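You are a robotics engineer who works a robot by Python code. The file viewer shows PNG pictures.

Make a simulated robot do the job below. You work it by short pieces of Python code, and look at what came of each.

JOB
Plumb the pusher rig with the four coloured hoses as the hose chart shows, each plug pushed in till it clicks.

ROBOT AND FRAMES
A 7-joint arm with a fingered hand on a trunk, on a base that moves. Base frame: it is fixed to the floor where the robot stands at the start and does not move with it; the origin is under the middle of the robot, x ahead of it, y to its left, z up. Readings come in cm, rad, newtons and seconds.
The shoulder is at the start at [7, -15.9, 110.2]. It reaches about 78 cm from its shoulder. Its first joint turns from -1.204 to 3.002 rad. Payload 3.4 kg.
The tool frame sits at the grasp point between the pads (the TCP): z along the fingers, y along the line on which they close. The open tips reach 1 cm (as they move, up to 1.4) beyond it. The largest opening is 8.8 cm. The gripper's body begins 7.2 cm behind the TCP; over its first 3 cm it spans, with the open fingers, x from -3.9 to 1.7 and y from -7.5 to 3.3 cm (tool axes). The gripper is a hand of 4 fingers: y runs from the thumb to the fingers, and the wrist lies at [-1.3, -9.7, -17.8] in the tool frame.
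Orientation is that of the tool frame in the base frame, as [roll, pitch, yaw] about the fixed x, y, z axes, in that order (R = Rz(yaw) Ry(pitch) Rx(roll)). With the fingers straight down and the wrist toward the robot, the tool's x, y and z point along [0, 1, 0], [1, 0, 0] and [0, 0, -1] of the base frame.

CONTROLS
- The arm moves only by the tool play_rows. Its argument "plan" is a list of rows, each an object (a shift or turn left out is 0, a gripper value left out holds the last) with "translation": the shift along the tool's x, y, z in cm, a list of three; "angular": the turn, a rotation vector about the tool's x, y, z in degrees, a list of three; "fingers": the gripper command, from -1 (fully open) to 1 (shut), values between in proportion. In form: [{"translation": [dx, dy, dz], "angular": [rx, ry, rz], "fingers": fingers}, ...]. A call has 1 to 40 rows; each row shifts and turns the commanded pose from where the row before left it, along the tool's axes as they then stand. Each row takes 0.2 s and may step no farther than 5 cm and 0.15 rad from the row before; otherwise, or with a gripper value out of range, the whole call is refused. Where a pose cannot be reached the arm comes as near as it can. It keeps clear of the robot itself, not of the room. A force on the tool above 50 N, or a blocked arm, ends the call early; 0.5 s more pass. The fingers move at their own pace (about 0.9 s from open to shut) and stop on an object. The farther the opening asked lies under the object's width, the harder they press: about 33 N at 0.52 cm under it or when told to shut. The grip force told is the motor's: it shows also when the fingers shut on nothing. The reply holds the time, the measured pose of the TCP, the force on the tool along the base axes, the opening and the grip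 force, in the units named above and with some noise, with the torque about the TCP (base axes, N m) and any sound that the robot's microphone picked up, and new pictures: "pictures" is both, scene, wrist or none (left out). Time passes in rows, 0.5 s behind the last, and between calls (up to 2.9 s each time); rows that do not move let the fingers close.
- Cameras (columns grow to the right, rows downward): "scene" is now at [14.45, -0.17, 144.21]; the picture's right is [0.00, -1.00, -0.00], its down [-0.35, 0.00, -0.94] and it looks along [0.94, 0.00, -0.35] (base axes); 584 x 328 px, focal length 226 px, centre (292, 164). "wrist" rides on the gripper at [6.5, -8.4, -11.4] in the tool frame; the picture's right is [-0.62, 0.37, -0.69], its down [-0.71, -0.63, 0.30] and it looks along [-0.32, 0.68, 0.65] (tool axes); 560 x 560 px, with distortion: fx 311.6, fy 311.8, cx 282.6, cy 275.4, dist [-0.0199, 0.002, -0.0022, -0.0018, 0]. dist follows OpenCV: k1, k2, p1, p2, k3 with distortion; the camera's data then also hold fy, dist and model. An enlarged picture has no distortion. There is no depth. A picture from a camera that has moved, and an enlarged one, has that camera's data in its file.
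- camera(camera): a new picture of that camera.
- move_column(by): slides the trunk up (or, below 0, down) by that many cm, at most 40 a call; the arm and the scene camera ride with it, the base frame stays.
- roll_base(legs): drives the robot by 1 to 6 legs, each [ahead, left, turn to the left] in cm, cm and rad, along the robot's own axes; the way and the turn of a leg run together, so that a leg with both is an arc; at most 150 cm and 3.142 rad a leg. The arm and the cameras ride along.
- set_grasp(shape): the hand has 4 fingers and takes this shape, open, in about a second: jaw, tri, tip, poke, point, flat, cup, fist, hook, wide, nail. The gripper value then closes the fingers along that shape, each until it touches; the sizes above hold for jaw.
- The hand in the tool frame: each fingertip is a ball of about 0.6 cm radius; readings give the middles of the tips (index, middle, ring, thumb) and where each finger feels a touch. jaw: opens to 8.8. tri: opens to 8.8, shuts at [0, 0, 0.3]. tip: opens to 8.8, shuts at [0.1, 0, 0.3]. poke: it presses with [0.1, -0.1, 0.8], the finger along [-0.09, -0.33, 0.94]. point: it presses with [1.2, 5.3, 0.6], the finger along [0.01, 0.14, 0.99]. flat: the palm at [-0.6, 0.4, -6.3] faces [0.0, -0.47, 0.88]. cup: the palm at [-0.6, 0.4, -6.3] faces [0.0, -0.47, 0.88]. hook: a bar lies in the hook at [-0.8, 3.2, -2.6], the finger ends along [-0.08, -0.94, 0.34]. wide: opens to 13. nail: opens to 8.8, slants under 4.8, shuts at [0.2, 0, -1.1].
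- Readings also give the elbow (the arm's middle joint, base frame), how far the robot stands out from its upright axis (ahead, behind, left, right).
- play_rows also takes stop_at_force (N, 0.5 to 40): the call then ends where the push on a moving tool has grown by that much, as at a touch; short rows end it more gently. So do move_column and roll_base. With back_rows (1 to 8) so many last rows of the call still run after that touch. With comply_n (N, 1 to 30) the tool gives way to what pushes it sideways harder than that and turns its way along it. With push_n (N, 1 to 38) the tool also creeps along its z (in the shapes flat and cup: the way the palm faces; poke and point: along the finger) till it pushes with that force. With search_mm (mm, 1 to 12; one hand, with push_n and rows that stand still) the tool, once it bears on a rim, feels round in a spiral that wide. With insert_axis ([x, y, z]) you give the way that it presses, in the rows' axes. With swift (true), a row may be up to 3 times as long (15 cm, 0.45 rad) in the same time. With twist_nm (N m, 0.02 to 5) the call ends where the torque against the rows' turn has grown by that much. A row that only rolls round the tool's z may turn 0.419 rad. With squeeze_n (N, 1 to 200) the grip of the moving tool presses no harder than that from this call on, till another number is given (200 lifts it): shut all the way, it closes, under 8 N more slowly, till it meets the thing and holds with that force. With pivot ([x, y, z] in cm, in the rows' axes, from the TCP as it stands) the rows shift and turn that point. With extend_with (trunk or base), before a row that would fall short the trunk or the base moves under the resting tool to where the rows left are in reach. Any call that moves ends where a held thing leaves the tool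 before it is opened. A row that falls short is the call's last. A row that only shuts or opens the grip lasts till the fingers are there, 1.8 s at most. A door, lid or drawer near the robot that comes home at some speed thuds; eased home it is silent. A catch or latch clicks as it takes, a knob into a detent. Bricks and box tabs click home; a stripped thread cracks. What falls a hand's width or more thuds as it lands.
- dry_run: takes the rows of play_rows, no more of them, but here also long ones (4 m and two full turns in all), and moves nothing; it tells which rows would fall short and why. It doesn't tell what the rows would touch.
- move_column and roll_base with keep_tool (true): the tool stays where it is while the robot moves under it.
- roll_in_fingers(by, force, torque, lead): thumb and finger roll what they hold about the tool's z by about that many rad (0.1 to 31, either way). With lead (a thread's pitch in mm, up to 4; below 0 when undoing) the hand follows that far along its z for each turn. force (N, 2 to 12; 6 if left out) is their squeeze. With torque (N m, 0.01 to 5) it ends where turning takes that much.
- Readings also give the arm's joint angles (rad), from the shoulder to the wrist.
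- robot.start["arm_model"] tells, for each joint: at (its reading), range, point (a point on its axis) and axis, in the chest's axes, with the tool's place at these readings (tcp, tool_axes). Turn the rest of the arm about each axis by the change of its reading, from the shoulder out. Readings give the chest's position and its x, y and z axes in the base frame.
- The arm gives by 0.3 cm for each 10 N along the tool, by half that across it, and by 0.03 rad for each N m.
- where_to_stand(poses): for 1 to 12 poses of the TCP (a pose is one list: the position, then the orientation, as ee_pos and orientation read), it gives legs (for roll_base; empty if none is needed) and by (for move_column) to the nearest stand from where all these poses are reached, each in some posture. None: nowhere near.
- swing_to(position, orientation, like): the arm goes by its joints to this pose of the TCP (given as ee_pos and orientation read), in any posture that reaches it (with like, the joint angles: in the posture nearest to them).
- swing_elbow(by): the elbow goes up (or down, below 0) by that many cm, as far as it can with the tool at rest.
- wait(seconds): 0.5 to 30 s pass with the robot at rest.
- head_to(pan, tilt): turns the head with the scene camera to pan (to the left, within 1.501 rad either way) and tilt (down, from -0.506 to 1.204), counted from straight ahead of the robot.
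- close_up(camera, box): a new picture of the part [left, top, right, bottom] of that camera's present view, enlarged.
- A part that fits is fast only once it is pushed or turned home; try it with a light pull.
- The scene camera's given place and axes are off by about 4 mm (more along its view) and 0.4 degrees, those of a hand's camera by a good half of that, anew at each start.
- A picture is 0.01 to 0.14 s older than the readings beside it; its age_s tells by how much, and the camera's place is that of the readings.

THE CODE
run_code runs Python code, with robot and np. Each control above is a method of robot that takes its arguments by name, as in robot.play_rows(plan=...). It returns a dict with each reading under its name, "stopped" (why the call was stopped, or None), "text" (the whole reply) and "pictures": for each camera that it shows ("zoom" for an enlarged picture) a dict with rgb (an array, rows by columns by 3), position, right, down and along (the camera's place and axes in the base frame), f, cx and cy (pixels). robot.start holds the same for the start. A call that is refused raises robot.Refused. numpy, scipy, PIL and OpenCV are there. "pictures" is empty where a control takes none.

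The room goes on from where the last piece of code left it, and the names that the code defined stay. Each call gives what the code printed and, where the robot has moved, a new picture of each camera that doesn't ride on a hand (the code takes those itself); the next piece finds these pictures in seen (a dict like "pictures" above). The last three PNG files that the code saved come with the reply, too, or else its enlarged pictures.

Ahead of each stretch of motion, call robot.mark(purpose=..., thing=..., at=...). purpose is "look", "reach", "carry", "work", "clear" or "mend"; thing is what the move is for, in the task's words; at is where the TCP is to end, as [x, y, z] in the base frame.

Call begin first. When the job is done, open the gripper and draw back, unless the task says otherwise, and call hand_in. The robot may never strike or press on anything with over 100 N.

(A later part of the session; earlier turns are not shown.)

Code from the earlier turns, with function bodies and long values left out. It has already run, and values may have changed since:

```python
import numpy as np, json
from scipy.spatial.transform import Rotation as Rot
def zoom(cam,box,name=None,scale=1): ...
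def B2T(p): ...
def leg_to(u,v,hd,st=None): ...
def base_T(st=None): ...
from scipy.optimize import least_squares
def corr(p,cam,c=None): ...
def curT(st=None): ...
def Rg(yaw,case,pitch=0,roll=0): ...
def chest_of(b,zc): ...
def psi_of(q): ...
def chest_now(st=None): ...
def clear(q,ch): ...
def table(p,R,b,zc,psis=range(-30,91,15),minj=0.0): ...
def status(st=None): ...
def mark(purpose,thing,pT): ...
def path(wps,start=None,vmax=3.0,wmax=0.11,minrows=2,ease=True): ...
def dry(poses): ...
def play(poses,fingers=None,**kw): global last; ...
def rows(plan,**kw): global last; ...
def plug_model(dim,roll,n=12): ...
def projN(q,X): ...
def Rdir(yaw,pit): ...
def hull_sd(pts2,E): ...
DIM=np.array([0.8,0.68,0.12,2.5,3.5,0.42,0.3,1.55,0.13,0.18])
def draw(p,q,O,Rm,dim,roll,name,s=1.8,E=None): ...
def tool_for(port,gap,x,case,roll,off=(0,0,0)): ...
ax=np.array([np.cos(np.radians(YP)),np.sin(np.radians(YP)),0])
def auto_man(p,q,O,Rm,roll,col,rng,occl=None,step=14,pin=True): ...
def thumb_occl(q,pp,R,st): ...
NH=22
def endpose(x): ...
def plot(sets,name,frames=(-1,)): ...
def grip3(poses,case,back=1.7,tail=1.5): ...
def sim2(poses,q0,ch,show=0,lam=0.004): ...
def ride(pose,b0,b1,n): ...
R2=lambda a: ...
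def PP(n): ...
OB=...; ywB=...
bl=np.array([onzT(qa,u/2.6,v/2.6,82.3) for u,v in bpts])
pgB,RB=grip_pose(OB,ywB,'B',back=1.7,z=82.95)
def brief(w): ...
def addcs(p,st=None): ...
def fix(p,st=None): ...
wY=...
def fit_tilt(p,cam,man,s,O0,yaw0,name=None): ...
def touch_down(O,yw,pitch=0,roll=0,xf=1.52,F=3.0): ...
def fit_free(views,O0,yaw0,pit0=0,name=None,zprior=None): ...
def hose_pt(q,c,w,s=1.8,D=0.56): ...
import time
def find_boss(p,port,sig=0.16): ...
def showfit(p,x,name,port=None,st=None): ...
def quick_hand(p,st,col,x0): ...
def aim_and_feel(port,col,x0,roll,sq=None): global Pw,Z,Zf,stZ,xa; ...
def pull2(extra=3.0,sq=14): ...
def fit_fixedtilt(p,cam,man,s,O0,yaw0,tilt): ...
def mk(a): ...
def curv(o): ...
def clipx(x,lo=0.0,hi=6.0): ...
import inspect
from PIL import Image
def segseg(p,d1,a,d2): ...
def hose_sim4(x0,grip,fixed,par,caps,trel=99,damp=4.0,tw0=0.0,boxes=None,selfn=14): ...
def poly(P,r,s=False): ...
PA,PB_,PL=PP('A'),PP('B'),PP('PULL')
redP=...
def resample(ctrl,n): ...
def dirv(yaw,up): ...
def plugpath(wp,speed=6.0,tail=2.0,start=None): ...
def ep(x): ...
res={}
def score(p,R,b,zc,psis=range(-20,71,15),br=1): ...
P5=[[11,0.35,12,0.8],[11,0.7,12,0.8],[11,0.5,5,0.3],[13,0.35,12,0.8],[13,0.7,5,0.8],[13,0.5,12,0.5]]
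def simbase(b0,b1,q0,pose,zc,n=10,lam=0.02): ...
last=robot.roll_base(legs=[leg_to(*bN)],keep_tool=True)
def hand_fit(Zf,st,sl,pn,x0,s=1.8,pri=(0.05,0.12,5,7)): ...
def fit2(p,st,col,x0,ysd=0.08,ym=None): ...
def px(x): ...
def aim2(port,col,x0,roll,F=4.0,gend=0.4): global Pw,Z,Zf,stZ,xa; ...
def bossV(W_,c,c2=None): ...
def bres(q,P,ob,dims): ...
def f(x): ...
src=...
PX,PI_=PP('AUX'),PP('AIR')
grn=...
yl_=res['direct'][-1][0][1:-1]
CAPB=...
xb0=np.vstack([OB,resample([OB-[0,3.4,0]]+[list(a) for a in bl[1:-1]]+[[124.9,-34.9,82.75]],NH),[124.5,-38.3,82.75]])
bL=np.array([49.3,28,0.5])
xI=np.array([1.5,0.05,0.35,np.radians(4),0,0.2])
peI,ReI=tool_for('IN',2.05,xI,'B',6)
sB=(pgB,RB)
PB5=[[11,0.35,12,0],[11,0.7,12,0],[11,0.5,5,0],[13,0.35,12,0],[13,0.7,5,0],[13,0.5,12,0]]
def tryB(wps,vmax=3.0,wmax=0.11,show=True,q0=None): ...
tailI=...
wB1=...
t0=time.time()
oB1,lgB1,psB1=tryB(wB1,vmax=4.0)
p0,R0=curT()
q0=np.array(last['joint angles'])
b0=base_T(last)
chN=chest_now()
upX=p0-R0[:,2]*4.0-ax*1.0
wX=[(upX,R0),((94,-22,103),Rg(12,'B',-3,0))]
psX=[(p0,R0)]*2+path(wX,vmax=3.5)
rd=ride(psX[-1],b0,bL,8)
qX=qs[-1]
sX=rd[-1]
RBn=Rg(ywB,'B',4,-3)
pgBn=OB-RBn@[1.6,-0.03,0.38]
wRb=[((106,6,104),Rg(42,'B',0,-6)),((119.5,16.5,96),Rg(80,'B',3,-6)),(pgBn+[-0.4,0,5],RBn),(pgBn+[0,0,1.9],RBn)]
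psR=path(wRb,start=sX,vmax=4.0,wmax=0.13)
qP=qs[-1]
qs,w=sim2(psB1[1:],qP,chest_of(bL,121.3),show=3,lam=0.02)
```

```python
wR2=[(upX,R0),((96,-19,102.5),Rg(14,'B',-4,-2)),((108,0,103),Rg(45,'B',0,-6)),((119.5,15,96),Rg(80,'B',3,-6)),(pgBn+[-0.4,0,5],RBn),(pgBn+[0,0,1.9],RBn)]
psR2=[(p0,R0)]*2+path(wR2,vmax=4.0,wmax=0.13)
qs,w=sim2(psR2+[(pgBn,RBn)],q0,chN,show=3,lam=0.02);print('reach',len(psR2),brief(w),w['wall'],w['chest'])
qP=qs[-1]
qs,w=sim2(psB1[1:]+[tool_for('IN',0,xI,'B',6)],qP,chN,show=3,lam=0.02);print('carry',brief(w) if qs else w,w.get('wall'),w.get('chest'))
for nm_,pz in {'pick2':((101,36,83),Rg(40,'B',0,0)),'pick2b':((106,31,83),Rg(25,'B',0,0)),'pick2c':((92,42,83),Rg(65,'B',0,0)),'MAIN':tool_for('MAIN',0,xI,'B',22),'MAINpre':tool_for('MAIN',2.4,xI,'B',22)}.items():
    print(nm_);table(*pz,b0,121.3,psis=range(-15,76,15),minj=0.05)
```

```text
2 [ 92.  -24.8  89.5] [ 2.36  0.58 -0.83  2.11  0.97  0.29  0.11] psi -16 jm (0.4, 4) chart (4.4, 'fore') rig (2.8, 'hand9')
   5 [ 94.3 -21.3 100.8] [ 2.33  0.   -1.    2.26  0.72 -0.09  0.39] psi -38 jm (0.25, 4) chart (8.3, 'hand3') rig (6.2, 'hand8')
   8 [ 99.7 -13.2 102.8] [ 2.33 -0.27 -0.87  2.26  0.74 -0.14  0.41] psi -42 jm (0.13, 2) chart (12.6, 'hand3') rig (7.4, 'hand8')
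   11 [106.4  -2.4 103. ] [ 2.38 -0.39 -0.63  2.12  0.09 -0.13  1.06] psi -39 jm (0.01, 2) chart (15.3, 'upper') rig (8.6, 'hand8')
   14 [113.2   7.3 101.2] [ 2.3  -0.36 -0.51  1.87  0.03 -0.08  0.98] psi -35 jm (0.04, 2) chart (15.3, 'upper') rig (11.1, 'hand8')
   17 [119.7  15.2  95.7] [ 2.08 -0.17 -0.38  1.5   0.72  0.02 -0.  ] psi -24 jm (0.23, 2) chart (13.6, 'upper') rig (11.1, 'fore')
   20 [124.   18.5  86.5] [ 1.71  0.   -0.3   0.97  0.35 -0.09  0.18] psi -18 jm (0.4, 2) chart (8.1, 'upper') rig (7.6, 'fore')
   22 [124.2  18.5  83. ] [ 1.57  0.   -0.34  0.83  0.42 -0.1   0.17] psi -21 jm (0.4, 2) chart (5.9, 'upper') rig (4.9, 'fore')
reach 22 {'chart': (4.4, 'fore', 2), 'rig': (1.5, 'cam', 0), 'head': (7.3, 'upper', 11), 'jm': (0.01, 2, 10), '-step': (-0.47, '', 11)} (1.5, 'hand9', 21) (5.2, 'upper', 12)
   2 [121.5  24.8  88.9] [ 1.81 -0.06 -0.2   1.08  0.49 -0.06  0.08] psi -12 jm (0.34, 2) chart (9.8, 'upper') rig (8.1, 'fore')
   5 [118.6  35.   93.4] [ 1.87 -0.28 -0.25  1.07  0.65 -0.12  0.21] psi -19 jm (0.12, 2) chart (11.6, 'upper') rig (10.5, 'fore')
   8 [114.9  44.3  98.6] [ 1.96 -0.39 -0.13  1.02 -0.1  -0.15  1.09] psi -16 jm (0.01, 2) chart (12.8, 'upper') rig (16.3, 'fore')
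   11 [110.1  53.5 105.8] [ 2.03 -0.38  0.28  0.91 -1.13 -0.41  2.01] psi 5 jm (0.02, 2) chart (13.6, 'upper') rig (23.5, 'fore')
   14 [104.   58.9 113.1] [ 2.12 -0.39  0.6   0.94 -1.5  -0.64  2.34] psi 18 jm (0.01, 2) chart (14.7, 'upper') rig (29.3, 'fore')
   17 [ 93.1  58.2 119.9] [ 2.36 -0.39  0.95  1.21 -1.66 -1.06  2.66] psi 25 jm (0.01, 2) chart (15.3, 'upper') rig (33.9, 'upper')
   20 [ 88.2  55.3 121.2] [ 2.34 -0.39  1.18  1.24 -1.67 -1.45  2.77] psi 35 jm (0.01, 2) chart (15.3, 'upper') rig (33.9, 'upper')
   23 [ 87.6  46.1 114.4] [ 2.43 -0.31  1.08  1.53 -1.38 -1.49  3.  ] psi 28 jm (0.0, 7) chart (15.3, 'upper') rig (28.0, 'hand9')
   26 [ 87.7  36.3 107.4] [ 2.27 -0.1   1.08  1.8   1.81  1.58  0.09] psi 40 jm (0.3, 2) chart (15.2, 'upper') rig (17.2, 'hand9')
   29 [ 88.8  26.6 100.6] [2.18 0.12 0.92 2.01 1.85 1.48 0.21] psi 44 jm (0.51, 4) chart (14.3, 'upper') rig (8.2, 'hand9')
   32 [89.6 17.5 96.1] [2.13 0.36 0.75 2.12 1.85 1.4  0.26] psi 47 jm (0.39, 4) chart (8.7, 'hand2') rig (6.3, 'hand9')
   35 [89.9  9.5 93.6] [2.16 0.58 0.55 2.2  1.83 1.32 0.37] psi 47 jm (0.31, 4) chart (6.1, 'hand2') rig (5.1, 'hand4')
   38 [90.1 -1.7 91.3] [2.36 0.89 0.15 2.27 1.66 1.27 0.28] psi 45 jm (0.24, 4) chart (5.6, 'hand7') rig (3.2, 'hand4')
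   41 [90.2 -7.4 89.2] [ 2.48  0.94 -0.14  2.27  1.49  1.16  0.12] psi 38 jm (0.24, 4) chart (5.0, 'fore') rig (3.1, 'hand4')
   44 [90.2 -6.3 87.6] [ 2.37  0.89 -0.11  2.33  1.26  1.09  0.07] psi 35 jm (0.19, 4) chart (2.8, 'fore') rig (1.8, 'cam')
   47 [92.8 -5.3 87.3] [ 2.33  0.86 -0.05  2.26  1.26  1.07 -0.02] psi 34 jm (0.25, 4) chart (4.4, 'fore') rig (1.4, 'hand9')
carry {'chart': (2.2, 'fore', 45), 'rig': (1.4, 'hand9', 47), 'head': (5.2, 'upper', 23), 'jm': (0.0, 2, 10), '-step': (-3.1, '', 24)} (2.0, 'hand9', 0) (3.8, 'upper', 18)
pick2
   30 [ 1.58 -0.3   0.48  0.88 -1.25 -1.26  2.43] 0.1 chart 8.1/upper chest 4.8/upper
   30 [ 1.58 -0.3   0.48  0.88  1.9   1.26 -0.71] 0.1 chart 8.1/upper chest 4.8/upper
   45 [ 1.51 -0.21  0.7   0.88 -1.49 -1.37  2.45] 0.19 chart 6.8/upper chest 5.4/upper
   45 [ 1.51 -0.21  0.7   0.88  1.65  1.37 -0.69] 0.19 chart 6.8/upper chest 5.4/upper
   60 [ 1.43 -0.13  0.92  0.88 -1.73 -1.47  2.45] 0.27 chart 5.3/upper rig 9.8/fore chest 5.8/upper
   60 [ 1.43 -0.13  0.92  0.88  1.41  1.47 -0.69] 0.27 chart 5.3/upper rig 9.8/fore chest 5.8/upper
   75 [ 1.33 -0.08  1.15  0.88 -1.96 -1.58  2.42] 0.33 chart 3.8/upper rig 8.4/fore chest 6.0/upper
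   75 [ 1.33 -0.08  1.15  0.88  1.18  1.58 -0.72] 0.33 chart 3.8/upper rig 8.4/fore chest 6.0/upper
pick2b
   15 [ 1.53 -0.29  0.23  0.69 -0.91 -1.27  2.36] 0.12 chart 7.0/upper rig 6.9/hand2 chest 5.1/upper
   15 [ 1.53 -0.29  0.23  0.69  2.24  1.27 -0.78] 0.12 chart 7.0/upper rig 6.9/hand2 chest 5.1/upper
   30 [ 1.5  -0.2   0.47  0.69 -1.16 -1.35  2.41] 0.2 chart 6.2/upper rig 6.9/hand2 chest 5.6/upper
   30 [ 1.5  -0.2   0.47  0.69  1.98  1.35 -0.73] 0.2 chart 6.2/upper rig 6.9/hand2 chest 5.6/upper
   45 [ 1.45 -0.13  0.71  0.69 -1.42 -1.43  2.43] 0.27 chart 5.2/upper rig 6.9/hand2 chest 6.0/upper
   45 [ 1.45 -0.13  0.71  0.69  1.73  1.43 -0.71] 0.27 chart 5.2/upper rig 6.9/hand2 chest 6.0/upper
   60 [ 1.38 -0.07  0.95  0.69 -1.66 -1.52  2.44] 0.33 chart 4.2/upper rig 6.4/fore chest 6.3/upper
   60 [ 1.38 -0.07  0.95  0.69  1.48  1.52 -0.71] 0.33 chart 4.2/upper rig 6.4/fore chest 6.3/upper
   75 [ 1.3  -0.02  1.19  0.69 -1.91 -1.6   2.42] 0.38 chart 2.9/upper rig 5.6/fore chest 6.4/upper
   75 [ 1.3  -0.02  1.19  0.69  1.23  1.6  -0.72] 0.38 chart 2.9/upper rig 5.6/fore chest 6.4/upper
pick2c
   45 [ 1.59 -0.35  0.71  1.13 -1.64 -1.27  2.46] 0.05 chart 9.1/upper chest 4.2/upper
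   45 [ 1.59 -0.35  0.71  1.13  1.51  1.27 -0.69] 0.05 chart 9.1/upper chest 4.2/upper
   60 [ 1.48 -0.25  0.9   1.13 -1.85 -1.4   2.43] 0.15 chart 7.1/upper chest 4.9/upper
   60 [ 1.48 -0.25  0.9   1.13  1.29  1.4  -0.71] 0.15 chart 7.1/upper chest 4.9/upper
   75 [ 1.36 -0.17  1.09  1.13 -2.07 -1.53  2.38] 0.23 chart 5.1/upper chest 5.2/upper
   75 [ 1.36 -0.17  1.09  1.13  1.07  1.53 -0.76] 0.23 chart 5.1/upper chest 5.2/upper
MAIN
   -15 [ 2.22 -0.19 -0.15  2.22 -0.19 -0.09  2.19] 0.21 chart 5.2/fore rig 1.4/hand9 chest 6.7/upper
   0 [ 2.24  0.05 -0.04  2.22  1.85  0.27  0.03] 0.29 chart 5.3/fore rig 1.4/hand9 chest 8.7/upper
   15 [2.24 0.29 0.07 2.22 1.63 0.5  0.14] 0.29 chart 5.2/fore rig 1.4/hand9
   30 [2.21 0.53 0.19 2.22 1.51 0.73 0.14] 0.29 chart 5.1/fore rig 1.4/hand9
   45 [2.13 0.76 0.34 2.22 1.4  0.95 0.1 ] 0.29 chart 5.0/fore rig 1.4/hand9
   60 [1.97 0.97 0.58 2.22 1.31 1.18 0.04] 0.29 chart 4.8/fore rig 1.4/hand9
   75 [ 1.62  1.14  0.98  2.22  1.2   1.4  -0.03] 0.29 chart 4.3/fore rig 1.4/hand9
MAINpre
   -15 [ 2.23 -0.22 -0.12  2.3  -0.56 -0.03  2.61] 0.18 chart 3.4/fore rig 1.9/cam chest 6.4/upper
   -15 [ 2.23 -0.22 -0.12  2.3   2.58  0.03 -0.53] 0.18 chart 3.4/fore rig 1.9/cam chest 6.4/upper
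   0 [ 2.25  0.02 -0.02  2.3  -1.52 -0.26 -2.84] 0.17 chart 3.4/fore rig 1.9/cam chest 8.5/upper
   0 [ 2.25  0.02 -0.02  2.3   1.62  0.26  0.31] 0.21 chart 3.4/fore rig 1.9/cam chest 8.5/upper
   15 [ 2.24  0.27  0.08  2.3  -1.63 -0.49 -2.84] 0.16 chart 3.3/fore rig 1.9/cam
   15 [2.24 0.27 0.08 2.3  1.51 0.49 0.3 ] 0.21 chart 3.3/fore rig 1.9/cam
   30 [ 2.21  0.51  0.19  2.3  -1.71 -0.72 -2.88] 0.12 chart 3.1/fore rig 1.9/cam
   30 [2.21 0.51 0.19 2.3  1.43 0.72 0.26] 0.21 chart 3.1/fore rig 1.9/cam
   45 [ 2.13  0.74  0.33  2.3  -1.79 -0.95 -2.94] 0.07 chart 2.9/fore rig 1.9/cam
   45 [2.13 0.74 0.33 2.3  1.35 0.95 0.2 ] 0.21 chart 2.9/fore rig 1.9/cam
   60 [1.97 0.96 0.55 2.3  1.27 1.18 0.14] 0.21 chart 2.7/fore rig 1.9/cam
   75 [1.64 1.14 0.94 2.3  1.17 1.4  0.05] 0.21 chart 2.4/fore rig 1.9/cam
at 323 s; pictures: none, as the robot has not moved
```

```python
wX=[(upX,R0),((93.5,-22.5,100.5),Rg(6,'B',0,0))]
psX=[(p0,R0)]*2+path(wX,vmax=3.5);qs,w=sim2(psX,q0,chN,lam=0.02);print('exit',len(psX),brief(w),qs[-1].round(2));qX=qs[-1]
wB2=[((122.5,22,87),Rg(92,'B',12,-3)),((116,42,97),Rg(92,'B',28,-3)),((104,59,114),Rg(82,'B',46,-8)),((91,58,121),Rg(65,'B',52,-8)),((90,41,110),Rg(38,'B',34,0)),((90.3,21,97.5),Rg(10,'B',8,4))]+tailI[1:]
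psB2=[(pgBn,RBn)]+path(wB2,start=(pgBn,RBn),vmax=4.0,wmax=0.11)
t0=time.time()
for b_ in [(49.3,28,0.5),(47,24,0.5),(47,24,0.65),(48,20,0.6),(48,20,0.75),(50,18,0.7),(46,28,0.55)]:
    b_=np.array(b_,float);ch=chest_of(b_,121.3);sX=ride(psX[-1],b0,b_,4)[-1]
    psR=path([((106,max(6,sX[0][1]+3),104),Rg(45,'B',4,-6)),((119.5,16.5,96),Rg(80,'B',6,-6)),(pgBn+[-0.4,0,5],RBn),(pgBn,RBn)],start=sX,vmax=4.0,wmax=0.13)
    qs,w=sim2(psR,qX,ch,lam=0.02)
    if qs is None: print(b_,'reach fail',w);continue
    q2_,w2=sim2(psB2[1:]+[tool_for('IN',0,xI,'B',6)],qs[-1],ch,lam=0.02)
    print(b_,'ride to',sX[0].round(0),'reach',w['jm'],w['rig'],qs[-1].round(2),'\n     carry',(w2['jm'],w2['chart'],w2['chest'],w2['-step'],q2_[-1].round(2)) if q2_ else w2,'\n     MAIN',score(*tool_for('MAIN',2.4,xI,'B',22),b_,121.3)[:3],'pick2',score((104,34,83),Rg(35,'B',0,0),b_,121.3)[:2])
print(time.time()-t0)
```

```text
exit 8 {'chart': (4.2, 'fore', 3), 'rig': (1.5, 'cam', 0), 'head': (11.3, 'upper', 7), 'jm': (0.24, 4, 7), '-step': (-0.24, '', 6)} [ 2.34  0.05 -1.03  2.27  0.96 -0.07  0.2 ]
[49.3 28.   0.5] ride to [ 92.  -5. 100.] reach (0.25, 4, 0) (4.8, 'fore', 14) [ 1.58  0.48 -0.13  0.8   1.11 -0.16 -0.98] 
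     carry ((0.0, 2, 16), (1.8, 'fore', 44), (4.8, 'upper', 15), (-2.6, '', 13), array([ 2.51,  0.81, -0.72,  2.02,  1.2 ,  0.52, -0.27])) 
     MAIN (1.5, 25, array([ 2.67,  0.9 , -0.53,  2.26,  1.23,  0.63, -0.2 ])) pick2 (3, 25)
[47.  24.   0.5] ride to [ 90.  -9. 100.] reach (0.25, 4, 0) (2.4, 'fore', 15) [ 1.38  0.33 -0.44  0.44  0.97 -0.34 -0.38] 
     carry ((0.01, 2, 12), (1.6, 'fore', 44), (4.7, 'upper', 15), (-2.14, '', 13), array([ 2.51,  0.84, -0.55,  2.01,  1.31,  0.67, -0.35])) 
     MAIN (1.9, -5, array([ 2.29,  0.37, -0.41,  2.2 ,  1.47,  0.18, -0.01])) pick2 (3, 25)
[47.   24.    0.65] ride to [ 94.  -2. 100.] reach (0.26, 4, 0) (4.1, 'fore', 13) [ 1.52  0.55 -0.22  0.7   1.04 -0.21 -0.74] 
     carry ((0.01, 2, 13), (1.9, 'fore', 44), (4.9, 'upper', 15), (-2.5, '', 14), array([ 2.51,  0.81, -0.81,  2.03,  1.27,  0.46, -0.22])) 
     MAIN (1.6, 10, array([ 2.55,  0.74, -0.59,  2.24,  1.29,  0.41, -0.05])) pick2 (3, 10)
[48.  20.   0.6] ride to [ 94.  -8. 100.] reach (0.24, 4, 0) (4.4, 'fore', 14) [ 1.55  0.44 -0.16  0.74  0.68 -0.14 -0.4 ] 
     carry ((0.04, 1, 37), (1.8, 'fore', 44), (8.5, 'upper', 19), (-0.45, '', 1), array([ 2.55,  0.84, -0.63,  2.11,  1.26,  0.68, -0.19])) 
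     MAIN (1.4, 40, array([ 2.65,  1.05, -0.34,  2.27,  1.26,  0.87, -0.11])) pick2 (3, 25)
[48.   20.    0.75] ride to [ 97.  -1. 100.] reach (0.26, 4, 0) (5.4, 'fore', 12) [ 1.64  0.72 -0.    0.88  0.23 -0.04 -0.19] 
     carry ((0.14, 4, 29), (2.1, 'fore', 44), (8.6, 'upper', 18), (-0.24, '', 0), array([ 2.52,  0.79, -0.87,  2.13,  1.17,  0.46, -0.03])) 
     MAIN (1.2, -20, array([ 2.23,  0.35, -0.63,  2.31, -0.34,  0.12,  1.94])) pick2 (3, 10)
[50.  18.   0.7] ride to [ 98.  -6. 100.] reach (0.23, 4, 0) (6.1, 'fore', 13) [ 1.7   0.6  -0.05  1.01  0.51  0.04 -0.41] 
     carry ((0.13, 4, 32), (2.2, 'fore', 44), (7.0, 'upper', 18), (-0.2, '', 37), array([ 2.52,  0.77, -0.75,  2.22,  1.13,  0.57,  0.05])) 
     MAIN (0.8, 70, array([ 1.08,  1.79,  1.41,  2.37,  1.06,  1.32, -0.22])) pick2 (3, 25)
[46.   28.    0.55] reach fail {'fail': 14}
5.022032260894775
at 323 s; pictures: none, as the robot has not moved
```

```python
PIN,PM=PP('IN'),PP('MAIN')
xs0=oB1[-1][0][::-1].copy();xs0[-1]=PIN;xs0[-2]=PIN-[3.4,0,0];xs0[-3,0]+=1.2;xs0[-4,0]+=0.6
d0_=xs0[0]-xs0[1];d0_/=np.linalg.norm(d0_);FI=(PIN,np.array([1.,0,0]))
oo,lg=hose_sim4(xs0,(1.0,lambda t:(xs0[0],d0_,np.array([0,0,1.]))),FI,P5,CAPB,trel=0.0,damp=12);print(ep(oo[-1]))
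xs1=oo[-1][0];st2=ep(xs1)
def tryM(wp,speed=10):
    g,tr=plugpath(wp,speed=speed,tail=0.8,start=st2);o,lg=hose_sim4(xs1,g,FI,P5,CAPB);print(lg[::2,0,1].round(0),'end',lg[-1,:,1].round(0),'twist',lg[-1,:,2].round(0));return o
oM=tryM([(100,35,90,35,5),(95,22,94,15,5),(92,11,91,3,0),(92,PM[1],87,0,0),(94.3,PM[1],87,0,0)])
oM2=tryM([(100,35,92,35,10),(95,22,102,15,20),(92,11,98,3,10),(92,PM[1],87,0,0),(94.3,PM[1],87,0,0)])
plot([oM[-1],oM2[-1]],'a.png');print(oM[-1][0].round(1).tolist())
```

```text
[[102.3, 37.7, 82.8, 38.4, 4.2], [103.1, 38.2, 82.8, 36.9, 4.2], [102.1, 37.7, 82.8, 37.9, 4.2], [102.0, 37.9, 82.8, 40.1, 0.4], [102.2, 37.8, 82.8, 39.0, -0.9], [102.4, 37.9, 82.8, 40.6, -0.3]]
[ 29.  44.  82. 113. 142. 172. 193. 207. 232. 250. 251. 223. 225. 225.] end [225. 234. 225. 353. 355. 352.] twist [ -6.  -8.  -6.  -8.  -9. -10.]
[ 29.  32.  67.  99. 129. 161. 176. 185. 198. 208. 204. 237. 264. 235.
 227. 225.] end [225. 233. 225. 307. 355. 282.] twist [ -6.  -8.  -7. -21.  -9. -31.]
[[94.3, 9.3, 87.0], [90.9, 9.3, 87.0], [88.6, 9.7, 86.8], [86.5, 10.7, 86.2], [84.7, 12.0, 85.5], [82.9, 13.3, 84.7], [81.0, 14.6, 84.0], [79.0, 15.6, 83.3], [76.8, 16.0, 82.7], [74.5, 15.7, 82.4], [72.5, 14.3, 82.3], [71.4, 12.3, 82.4], [71.2, 10.0, 82.7], [71.9, 7.8, 83.1], [73.3, 5.9, 83.4], [75.1, 4.4, 83.8], [77.1, 3.2, 84.3], [79.2, 2.2, 84.7], [81.2, 1.2, 85.2], [83.2, -0.0, 85.7], [84.9, -1.6, 86.2], [86.7, -3.2, 86.5], [88.6, -4.5, 86.8], [90.9, -5.2, 86.9], [94.3, -5.2, 87.0]]
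at 323 s; pictures: a.png
```

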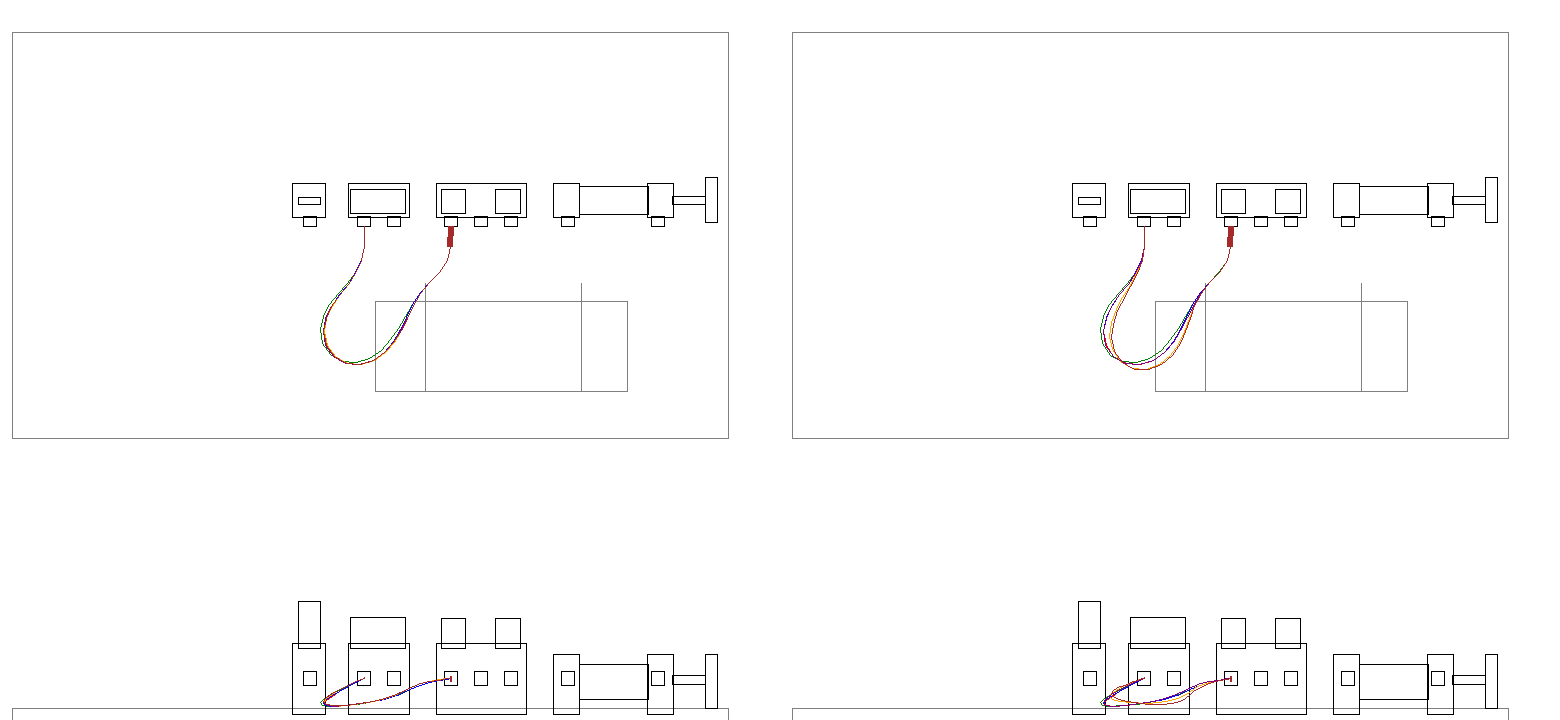

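```python
bB=np.array([48,20,0.72])
wX=[(upX,R0),((93.8,-22.5,102),Rg(8,'B',0,-2))]
psX=[(p0,R0)]*2+path(wX,vmax=3.5);qs,w=sim2(psX,q0,chN,lam=0.02);print('exit',len(psX),brief(w),qs[-1].round(2));qX=qs[-1]
rd=ride(psX[-1],b0,bB,8);okk=True
for k,pz in enumerate(rd):
    s_=0.5-0.5*np.cos(np.pi*(k+1)/8);c_=clear(qX,chest_of(b0+(bB-b0)*s_,121.3));okk&=c_['chart'][0]>3 and c_['rig'][0]>3
print(rd[-1][0].round(1),c_,okk)
if okk:
    mark('clear','yellow hose plug',psX[-1][0])
    play(psX,fingers=0.3)
    mark('reach','blue hose plug',pgBn)
    last=robot.roll_base(legs=[leg_to(*bB)]);status()
    W=robot.camera(camera='wrist')['pictures']['wrist'];Image.fromarray(W['rgb']).resize((1120,1120)).save('w.png')
```

```text
exit 8 {'chart': (4.3, 'fore', 3), 'rig': (1.5, 'cam', 0), 'head': (11.3, 'upper', 6), 'jm': (0.23, 4, 6), '-step': (-0.53, '', 6)} [ 2.25 -0.06 -1.1   2.29  1.4  -0.18 -0.22]
[ 97.1  -2.5 102. ] {'chart': (9.8, 'hand3'), 'rig': (6.8, 'hand8'), 'wall': (28.7, 'cam'), 'head': (11.4, 'upper'), 'chest': (8.6, 'upper')} True
t 325.7 stopped None TCP [ 93.9  -22.35 101.81] x [ 0.99   0.138 -0.002] z [ 0.003 -0.033 -0.999]
 F(T) [-0.4  0.3  0.1] M [ 0.01  0.04 -0.01] open 3.14 grip 0.0 tips [[0.76, 2.1, 0.32], [-0.8, 2.24, 0.29], [-2.13, -0.64, -4.66], [0.08, -2.19, 0.16]]
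 q [ 2.344e+00  2.000e-03 -1.042e+00  2.285e+00  1.035e+00 -7.200e-02
  1.030e-01] psi -38.3 base [52.46 12.22  0.45] chest z 121.25 {'chart': (7.7, 'hand1'), 'rig': (7.3, 'hand8'), 'wall': (29.1, 'cam'), 'head': (11.0, 'upper'), 'chest': (9.1, 'upper')}
  * joints allow a turn about the tool's z of : [3.142, -0.524]
t 327.4 stopped None TCP [ 97.07  -2.02 101.87] x [0.919 0.394 0.   ] z [ 0.013 -0.031 -0.999]
 F(T) [-0.7 -0.2  0.3] M [-0.01 -0.02  0.03] open 3.14 grip 0.0 tips [[0.76, 2.1, 0.32], [-0.8, 2.24, 0.29], [-2.13, -0.64, -4.66], [0.08, -2.19, 0.16]]
 q [ 2.342  0.    -1.044  2.283  1.035 -0.075  0.105] psi -38.4 base [47.84 20.33  0.73] chest z 121.39 {'chart': (9.6, 'hand3'), 'rig': (6.6, 'hand8'), 'wall': (28.8, 'cam'), 'head': (11.0, 'upper'), 'chest': (9.1, 'upper')}
at 327 s; pictures: scene, w.png
```

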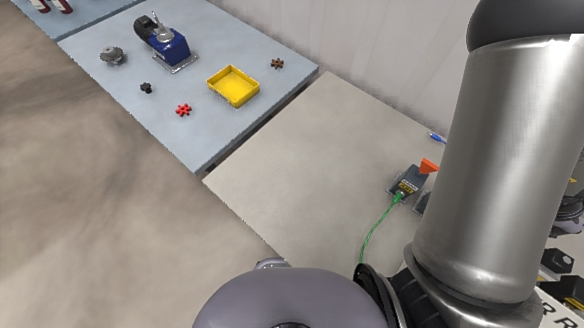

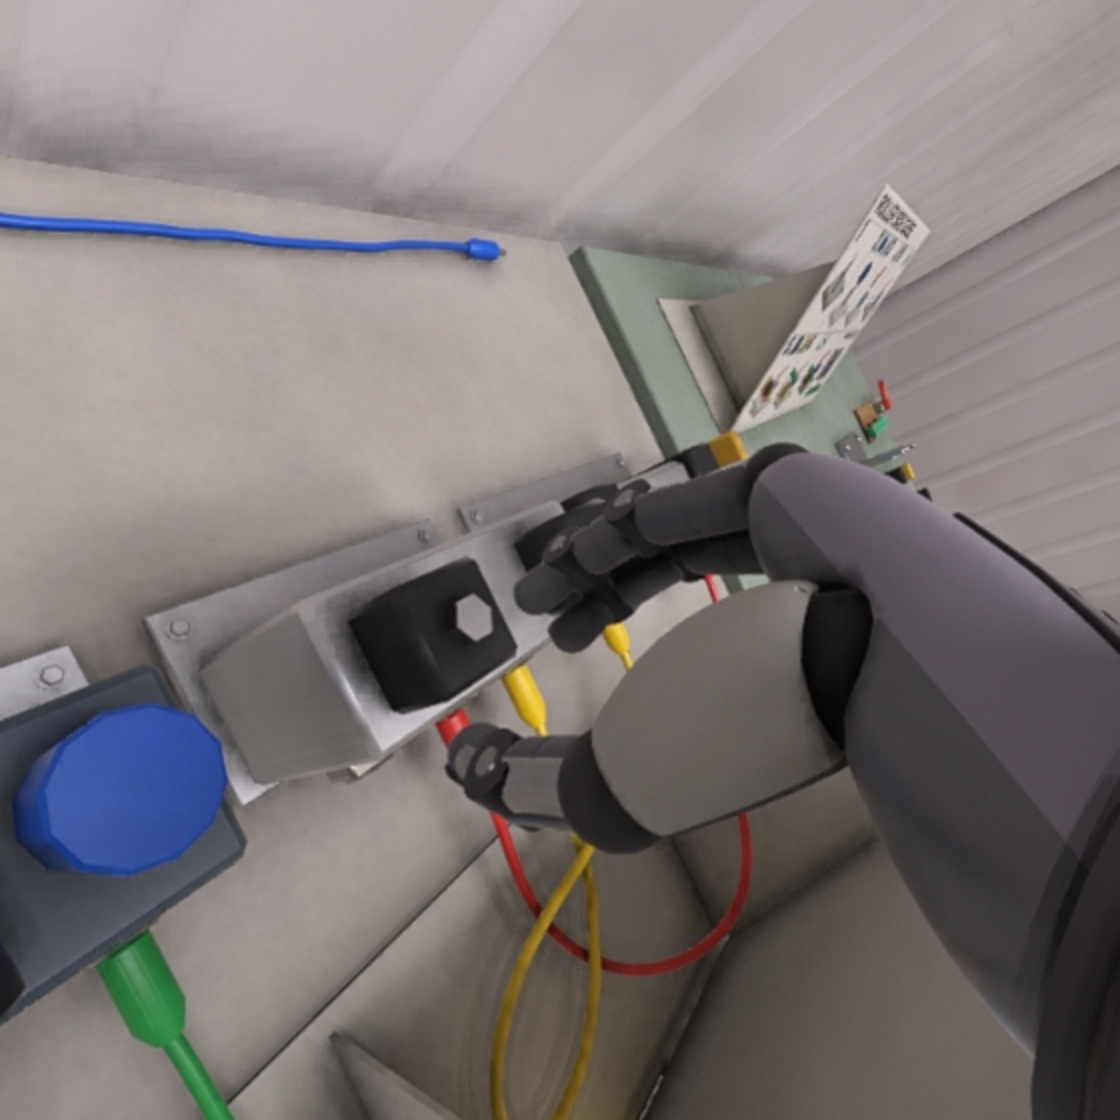

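```python
q0=np.array(last['joint angles']);chN=chest_now()
RBn=Rg(ywB,'B',4.5,-3);pgBn=OB-RBn@[1.6,-0.03,0.4]
for vi,wv_ in enumerate([[((108,6,103),Rg(50,'B',4,-6)),((120,16,95),Rg(82,'B',6,-6))],[((108,4,102),Rg(62,'B',10,-8)),((120,15,94),Rg(88,'B',10,-8))],[((110,4,101),Rg(45,'B',8,-10)),((120,15,93),Rg(78,'B',10,-10))]]):
    psR=path(wv_+[(pgBn+[-0.4,0,5],RBn),(pgBn+[0,0,1.9],RBn)],vmax=4.0,wmax=0.13)
    for lam in (0.02,0.004):
        qs,w=sim2(psR+[(pgBn,RBn)],q0,chN,lam=lam);q2_,w2=sim2(psB2[1:]+[tool_for('IN',0,xI,'B',6)],qs[-1],chN,lam=lam)
        print(vi,lam,len(psR),w['jm'],w['rig'],w['wall'],w['-step'],qs[-1].round(2),round(np.degrees(psi_of(qs[-1]))),'| carry',w2['jm'],w2['-step'],q2_[-1].round(2))
    allp=psR[1::2]+[(pgBn,RBn)]+psB2[2::2]
    print(len(allp),dry(allp)['text'][:300].split('\n')[0])
```

```text
0 0.02 13 (0.26, 4, 0) (5.1, 'fore', 13) (1.5, 'hand9', 12) (-0.46, '', 1) [ 1.61  0.67 -0.01  0.84  0.45 -0.07 -0.38] 1 | carry (0.01, 2, 15) (-2.31, '', 13) [ 2.51  0.79 -0.82  2.11  1.21  0.48 -0.07]
0 0.004 13 (0.26, 4, 0) (5.1, 'fore', 13) (1.5, 'hand9', 12) (-0.46, '', 1) [ 1.61  0.67 -0.01  0.84  0.45 -0.07 -0.38] 1 | carry (0.01, 2, 15) (-2.31, '', 13) [ 2.48  0.77 -0.81  2.11  1.2   0.46 -0.05]
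dry: every row is in reach
30 every row is in reach
1 0.02 15 (0.13, 1, 5) (5.2, 'fore', 15) (1.5, 'hand9', 14) (-0.62, '', 12) [ 1.61  0.71  0.09  0.84 -0.32 -0.06  0.29] 7 | carry (0.16, 4, 29) (-0.67, '', 1) [ 2.5   0.78 -0.82  2.11  1.2   0.47 -0.06]
1 0.004 15 (0.1, 1, 5) (5.2, 'fore', 15) (1.5, 'hand9', 14) (-0.62, '', 12) [ 1.61  0.71  0.09  0.84 -0.32 -0.06  0.29] 7 | carry (0.16, 4, 29) (-0.66, '', 1) [ 2.55  0.81 -0.83  2.11  1.21  0.51 -0.1 ]
dry: every row is in reach
31 every row is in reach
2 0.02 13 (0.28, 4, 0) (5.2, 'fore', 13) (1.5, 'hand9', 12) (-0.71, '', 10) [ 1.6   0.76  0.21  0.84 -0.95 -0.09  0.81] 14 | carry (0.01, 2, 15) (-0.52, '', 15) [ 2.5   0.78 -0.82  2.11  1.21  0.47 -0.06]
2 0.004 13 (0.28, 4, 0) (5.2, 'fore', 13) (1.5, 'hand9', 12) (-0.71, '', 10) [ 1.6   0.76  0.21  0.84 -0.95 -0.09  0.81] 14 | carry (0.01, 2, 15) (-0.52, '', 15) [ 2.48  0.77 -0.81  2.11  1.2   0.45 -0.05]
dry: every row is in reach
30 every row is in reach
at 327 s; pictures: scene
```

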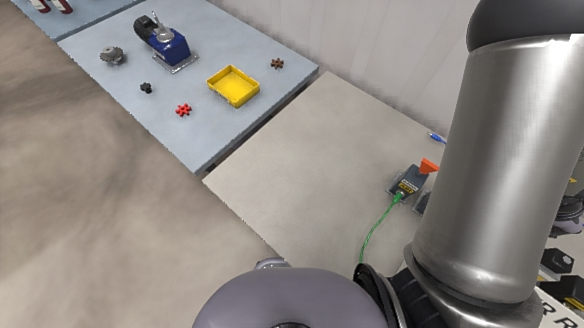

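```python
psR=path([((108,6,103),Rg(50,'B',4,-6)),((120,16,95),Rg(82,'B',6,-6)),(pgBn+[-0.6,0,5.5],RBn),(pgBn+[-0.1,0,2.0],RBn)],vmax=3.6,wmax=0.13)
mark('reach','blue hose plug',pgBn)
play(psR,fingers=0.3)
Z=zoom('wrist',[150,240,350,440],'a.png',1.8);addcs(Z);Zf=fix(Z);Zdraw=Z
W=robot.camera(camera='wrist')['pictures']['wrist'];Image.fromarray(W['rgb']).resize((1120,1120)).save('w.png')
```

```text
t 330.7 stopped None TCP [124.04  18.3   85.25] x [-0.011  0.997  0.08 ] z [ 0.051  0.08  -0.995]
 F(T) [-0.3  0.5 -0.2] M [ 0.01 -0.04 -0.01] open 3.14 grip 0.1 tips [[0.76, 2.1, 0.32], [-0.8, 2.24, 0.29], [-2.13, -0.64, -4.66], [0.08, -2.19, 0.16]]
 q [ 1.731  0.677 -0.063  0.958  0.347 -0.038 -0.298] psi 2.2 base [47.83 20.34  0.73] chest z 121.47 {'chart': (9.4, 'upper'), 'rig': (6.8, 'fore'), 'wall': (1.8, 'hand9'), 'head': (14.0, 'upper'), 'chest': (13.2, 'upper')}
  * joints allow a turn about the tool's z of : [0.873, -0.698]
at 331 s; pictures: scene, a.png, w.png
```

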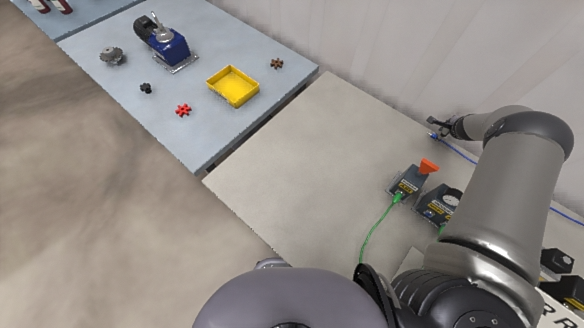

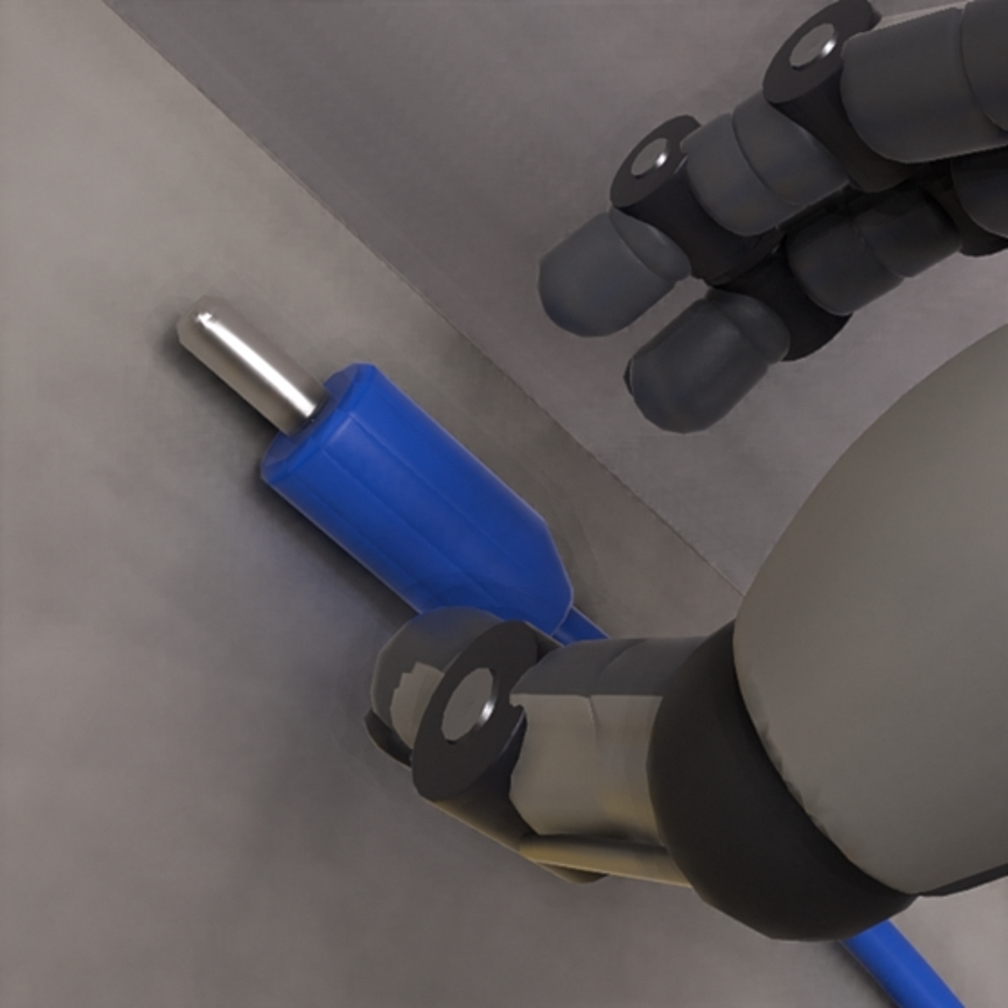

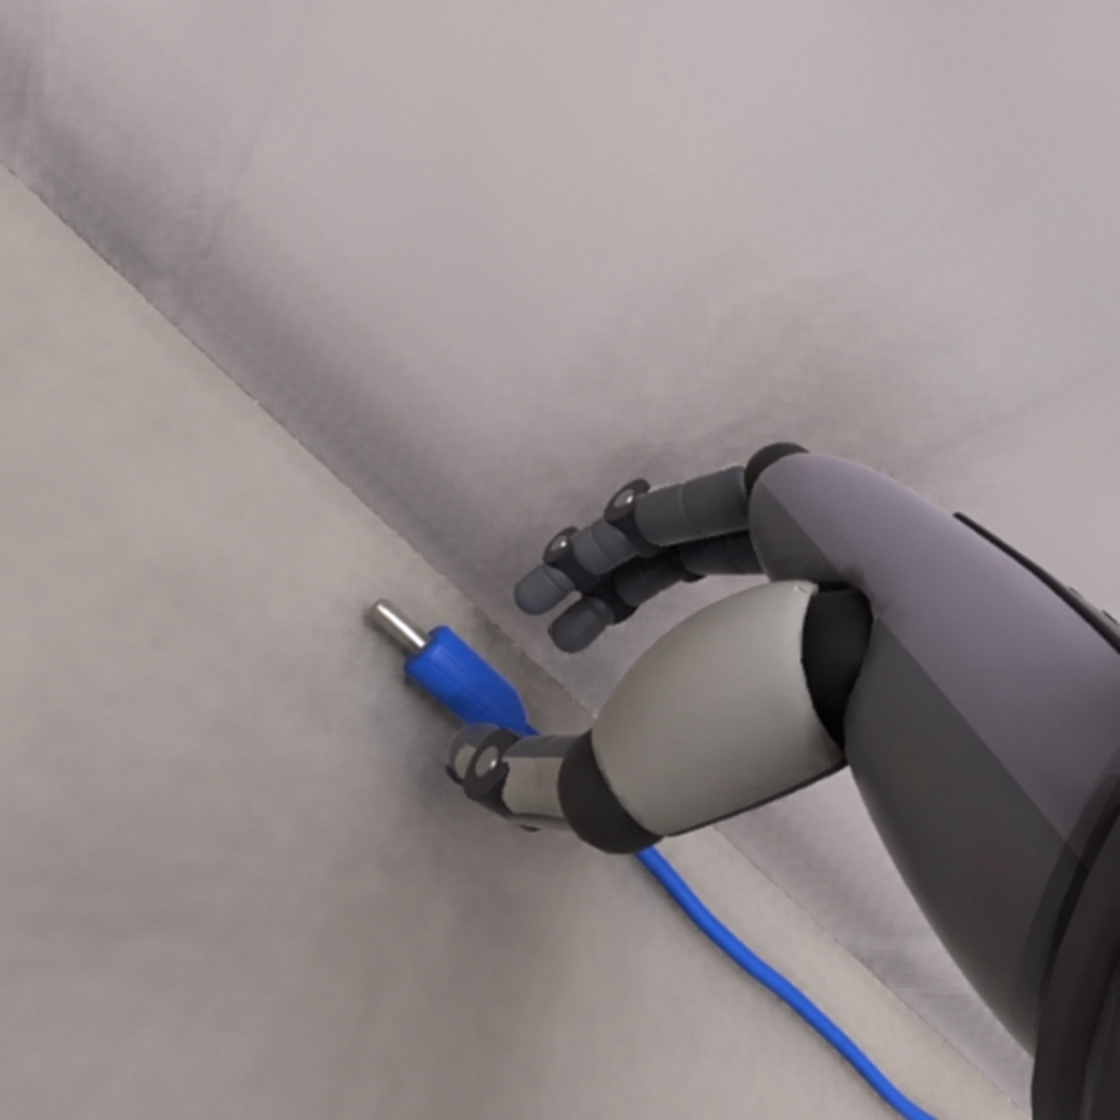

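```python
p0,R0=curT();q=corr(Zf,'w')
sl=[(261,477),(310,521),(360,564),(415,610),(263,457),(277,436),(328,380),(355,362),(375,366),(430,415),(490,468),(545,518),(559,554),(573,590),(571,610)]
pn=[(177,322),(190,304),(205,295),(220,296),(265,335),(315,379),(180,342),(225,385),(272,425)]
O,yw,tl=fit_tilt(Zf,'w',(sl,pn),1.8,OB,ywB,name='a.png');print('in tool',(R0.T@(O-p0)).round(2),(R0.T@dirv(yw,-tl)).round(3))
O2,yw2,tl2=fit_free([(q,(sl,pn),1.8)],O,yw,tl);print('in tool',(R0.T@(O2-p0)).round(2),(R0.T@dirv(yw2,-tl2)).round(3))
oc=thumb_occl(q,p0,R0,last);Rm=Rdir(np.radians(yw),0)@Rot.from_euler('y',np.radians(tl)).as_matrix()
Es,Ep=auto_man(Zf,q,O,Rm,0.15,'blue',5,oc);O3,yw3,tl3=fit_free([(q,(Es,Ep),1.0)],O,yw,tl);print(len(Es),len(Ep),'in tool',(R0.T@(O3-p0)).round(2))
print('cam e',(B2T(Z['position'])-B2T(Zf['position'])).round(2))
```

```text
cost 3.7 face [124.26  20.22  82.75] yaw 88.5 nose down 3.4 dir [ 0.025  0.998 -0.06 ]
in tool [1.71 0.1  2.65] [0.99  0.029 0.141]
cost 5.0 face [124.11  20.25  82.98] yaw 90.6 nose down -0.1 sd [0.08 0.02 0.13 1.09 1.81]
in tool [ 1.76 -0.03  2.42] [ 0.997 -0.003  0.078]
cost 14.2 face [124.27  20.22  82.74] yaw 87.5 nose down 4.6 sd [0.04 0.01 0.06 1.31 1.94]
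24 25 in tool [1.71 0.11 2.66]
cam e [-0.11 -0.02 -0.15]
at 331 s; pictures: a.png
```

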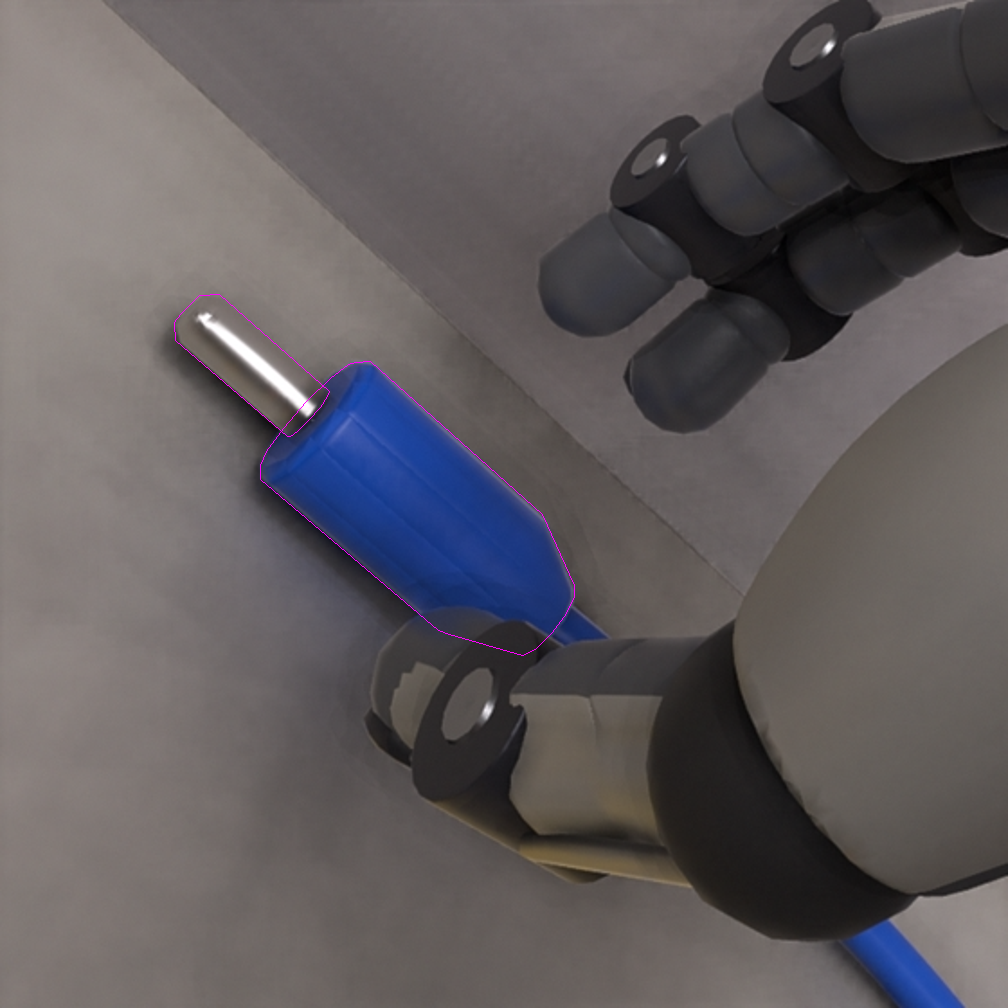

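```python
Og=np.array([124.2,20.23,82.84]);tv=R0.T@(Og-p0)-[1.6,-0.03,0.42];print(tv.round(2))
rows([{'translation':list(map(float,tv*k_)),'fingers':f_} for k_,f_ in ((0.3,0.32),(0.3,0.36),(0.22,0.4),(0.12,0.44),(0.06,0.46))],stop_at_force=3)
Z=zoom('wrist',[150,220,310,380]);addcs(Z);Zf=fix(Z);p1,R1=curT()
def fit_open(Zf,col,O,yw,tl,flat=True,name='a.png'):
    p1,R1=curT();q=corr(Zf,'w');oc=thumb_occl(q,p1,R1,last);x=np.r_[O,np.radians([yw,tl]),0.15]
    pose=lambda x:(x[:3],Rdir(x[3],0)@Rot.from_euler('y',x[4]).as_matrix())
    for rng,ros in ((30,(0.13,)),(14,(0.13,)),(7,(0.05,0.22,0.4)),(5,None)):
        Es,Ep=auto_man(Zf,q,*pose(x),x[5],col,rng,oc,pin=rng<10)
        def f(x):
            O_,Rm=pose(x);r=[]
            for M,E in zip(plug_model(DIM,x[5]),(Es,Ep)):
                if len(E): r+=list(hull_sd(projN(q,O_+M@Rm.T),E))
            return np.array(r+[(x[2]-O[2])/(0.07 if rng<10 else 0.02),(x[4]-np.radians(tl))/np.radians(0.7 if flat else 3)])
        b=min((least_squares(f,np.r_[x[:5],ro],loss='soft_l1') for ro in (ros or (x[5],))),key=lambda s:s.cost);x=b.x
    O_,Rm=pose(x);print(len(Es),len(Ep),'cost',round(b.cost,1),'face',O_.round(2),np.degrees(x[3:5]).round(1),'in tool',(R1.T@(O_-p1)).round(2),(R1.T@Rm[:,0]).round(3))
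    if name: draw(Zf,q,O_,Rm,DIM,x[5],name,1.8)
    return O_,np.degrees(x[3]),np.degrees(x[4])
e=0.5*(B2T(Z['position'])-B2T(Zf['position']));print('e',e.round(2))
Oa,ya,ta=fit_open(Zf,'blue',np.array([124.2,20.23,82.78-e[2]]),90.3,0)
```

```text
[0.13 0.07 2.14]
t 332.8 stopped stopped in row 5: the force on the tool changed by as much as was asked; the commanded pose now lies on the row's line, as far along as the tool got TCP [124.28  18.58  83.06] x [-0.011  0.997  0.08 ] z [ 0.051  0.08  -0.995]
 F(T) [0.7 0.1 1.8] M [-0.02  0.02 -0.02] open 2.52 grip 0.1 tips [[0.63, 1.77, 0.32], [-0.69, 1.72, 0.38], [-2.11, -0.55, -4.61], [0.02, -2.06, 0.21]]
 q [ 1.618  0.667 -0.01   0.853  0.358 -0.058 -0.286] psi 1.1 base [47.84 20.34  0.73] chest z 121.47 {'chart': (8.2, 'upper'), 'rig': (5.3, 'fore'), 'wall': (1.5, 'hand9'), 'head': (14.0, 'upper'), 'chest': (13.0, 'upper')}
  * touch : [None, None, None, [-0.06, -2.15, 0.88]]
  * joints allow a turn about the tool's z of : [0.873, -0.698]
  * stopped in row 5 : the force on the tool changed by as much as was asked; the commanded pose now lies on the row's line, as far along as the tool got
e [-0.05 -0.01 -0.  ]
28 31 cost 7.4 face [124.13  20.25  82.79] [91.  -0.4] in tool [ 1.64 -0.16  0.39] [ 0.997 -0.01   0.072]
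at 333 s; pictures: scene, a.png
```

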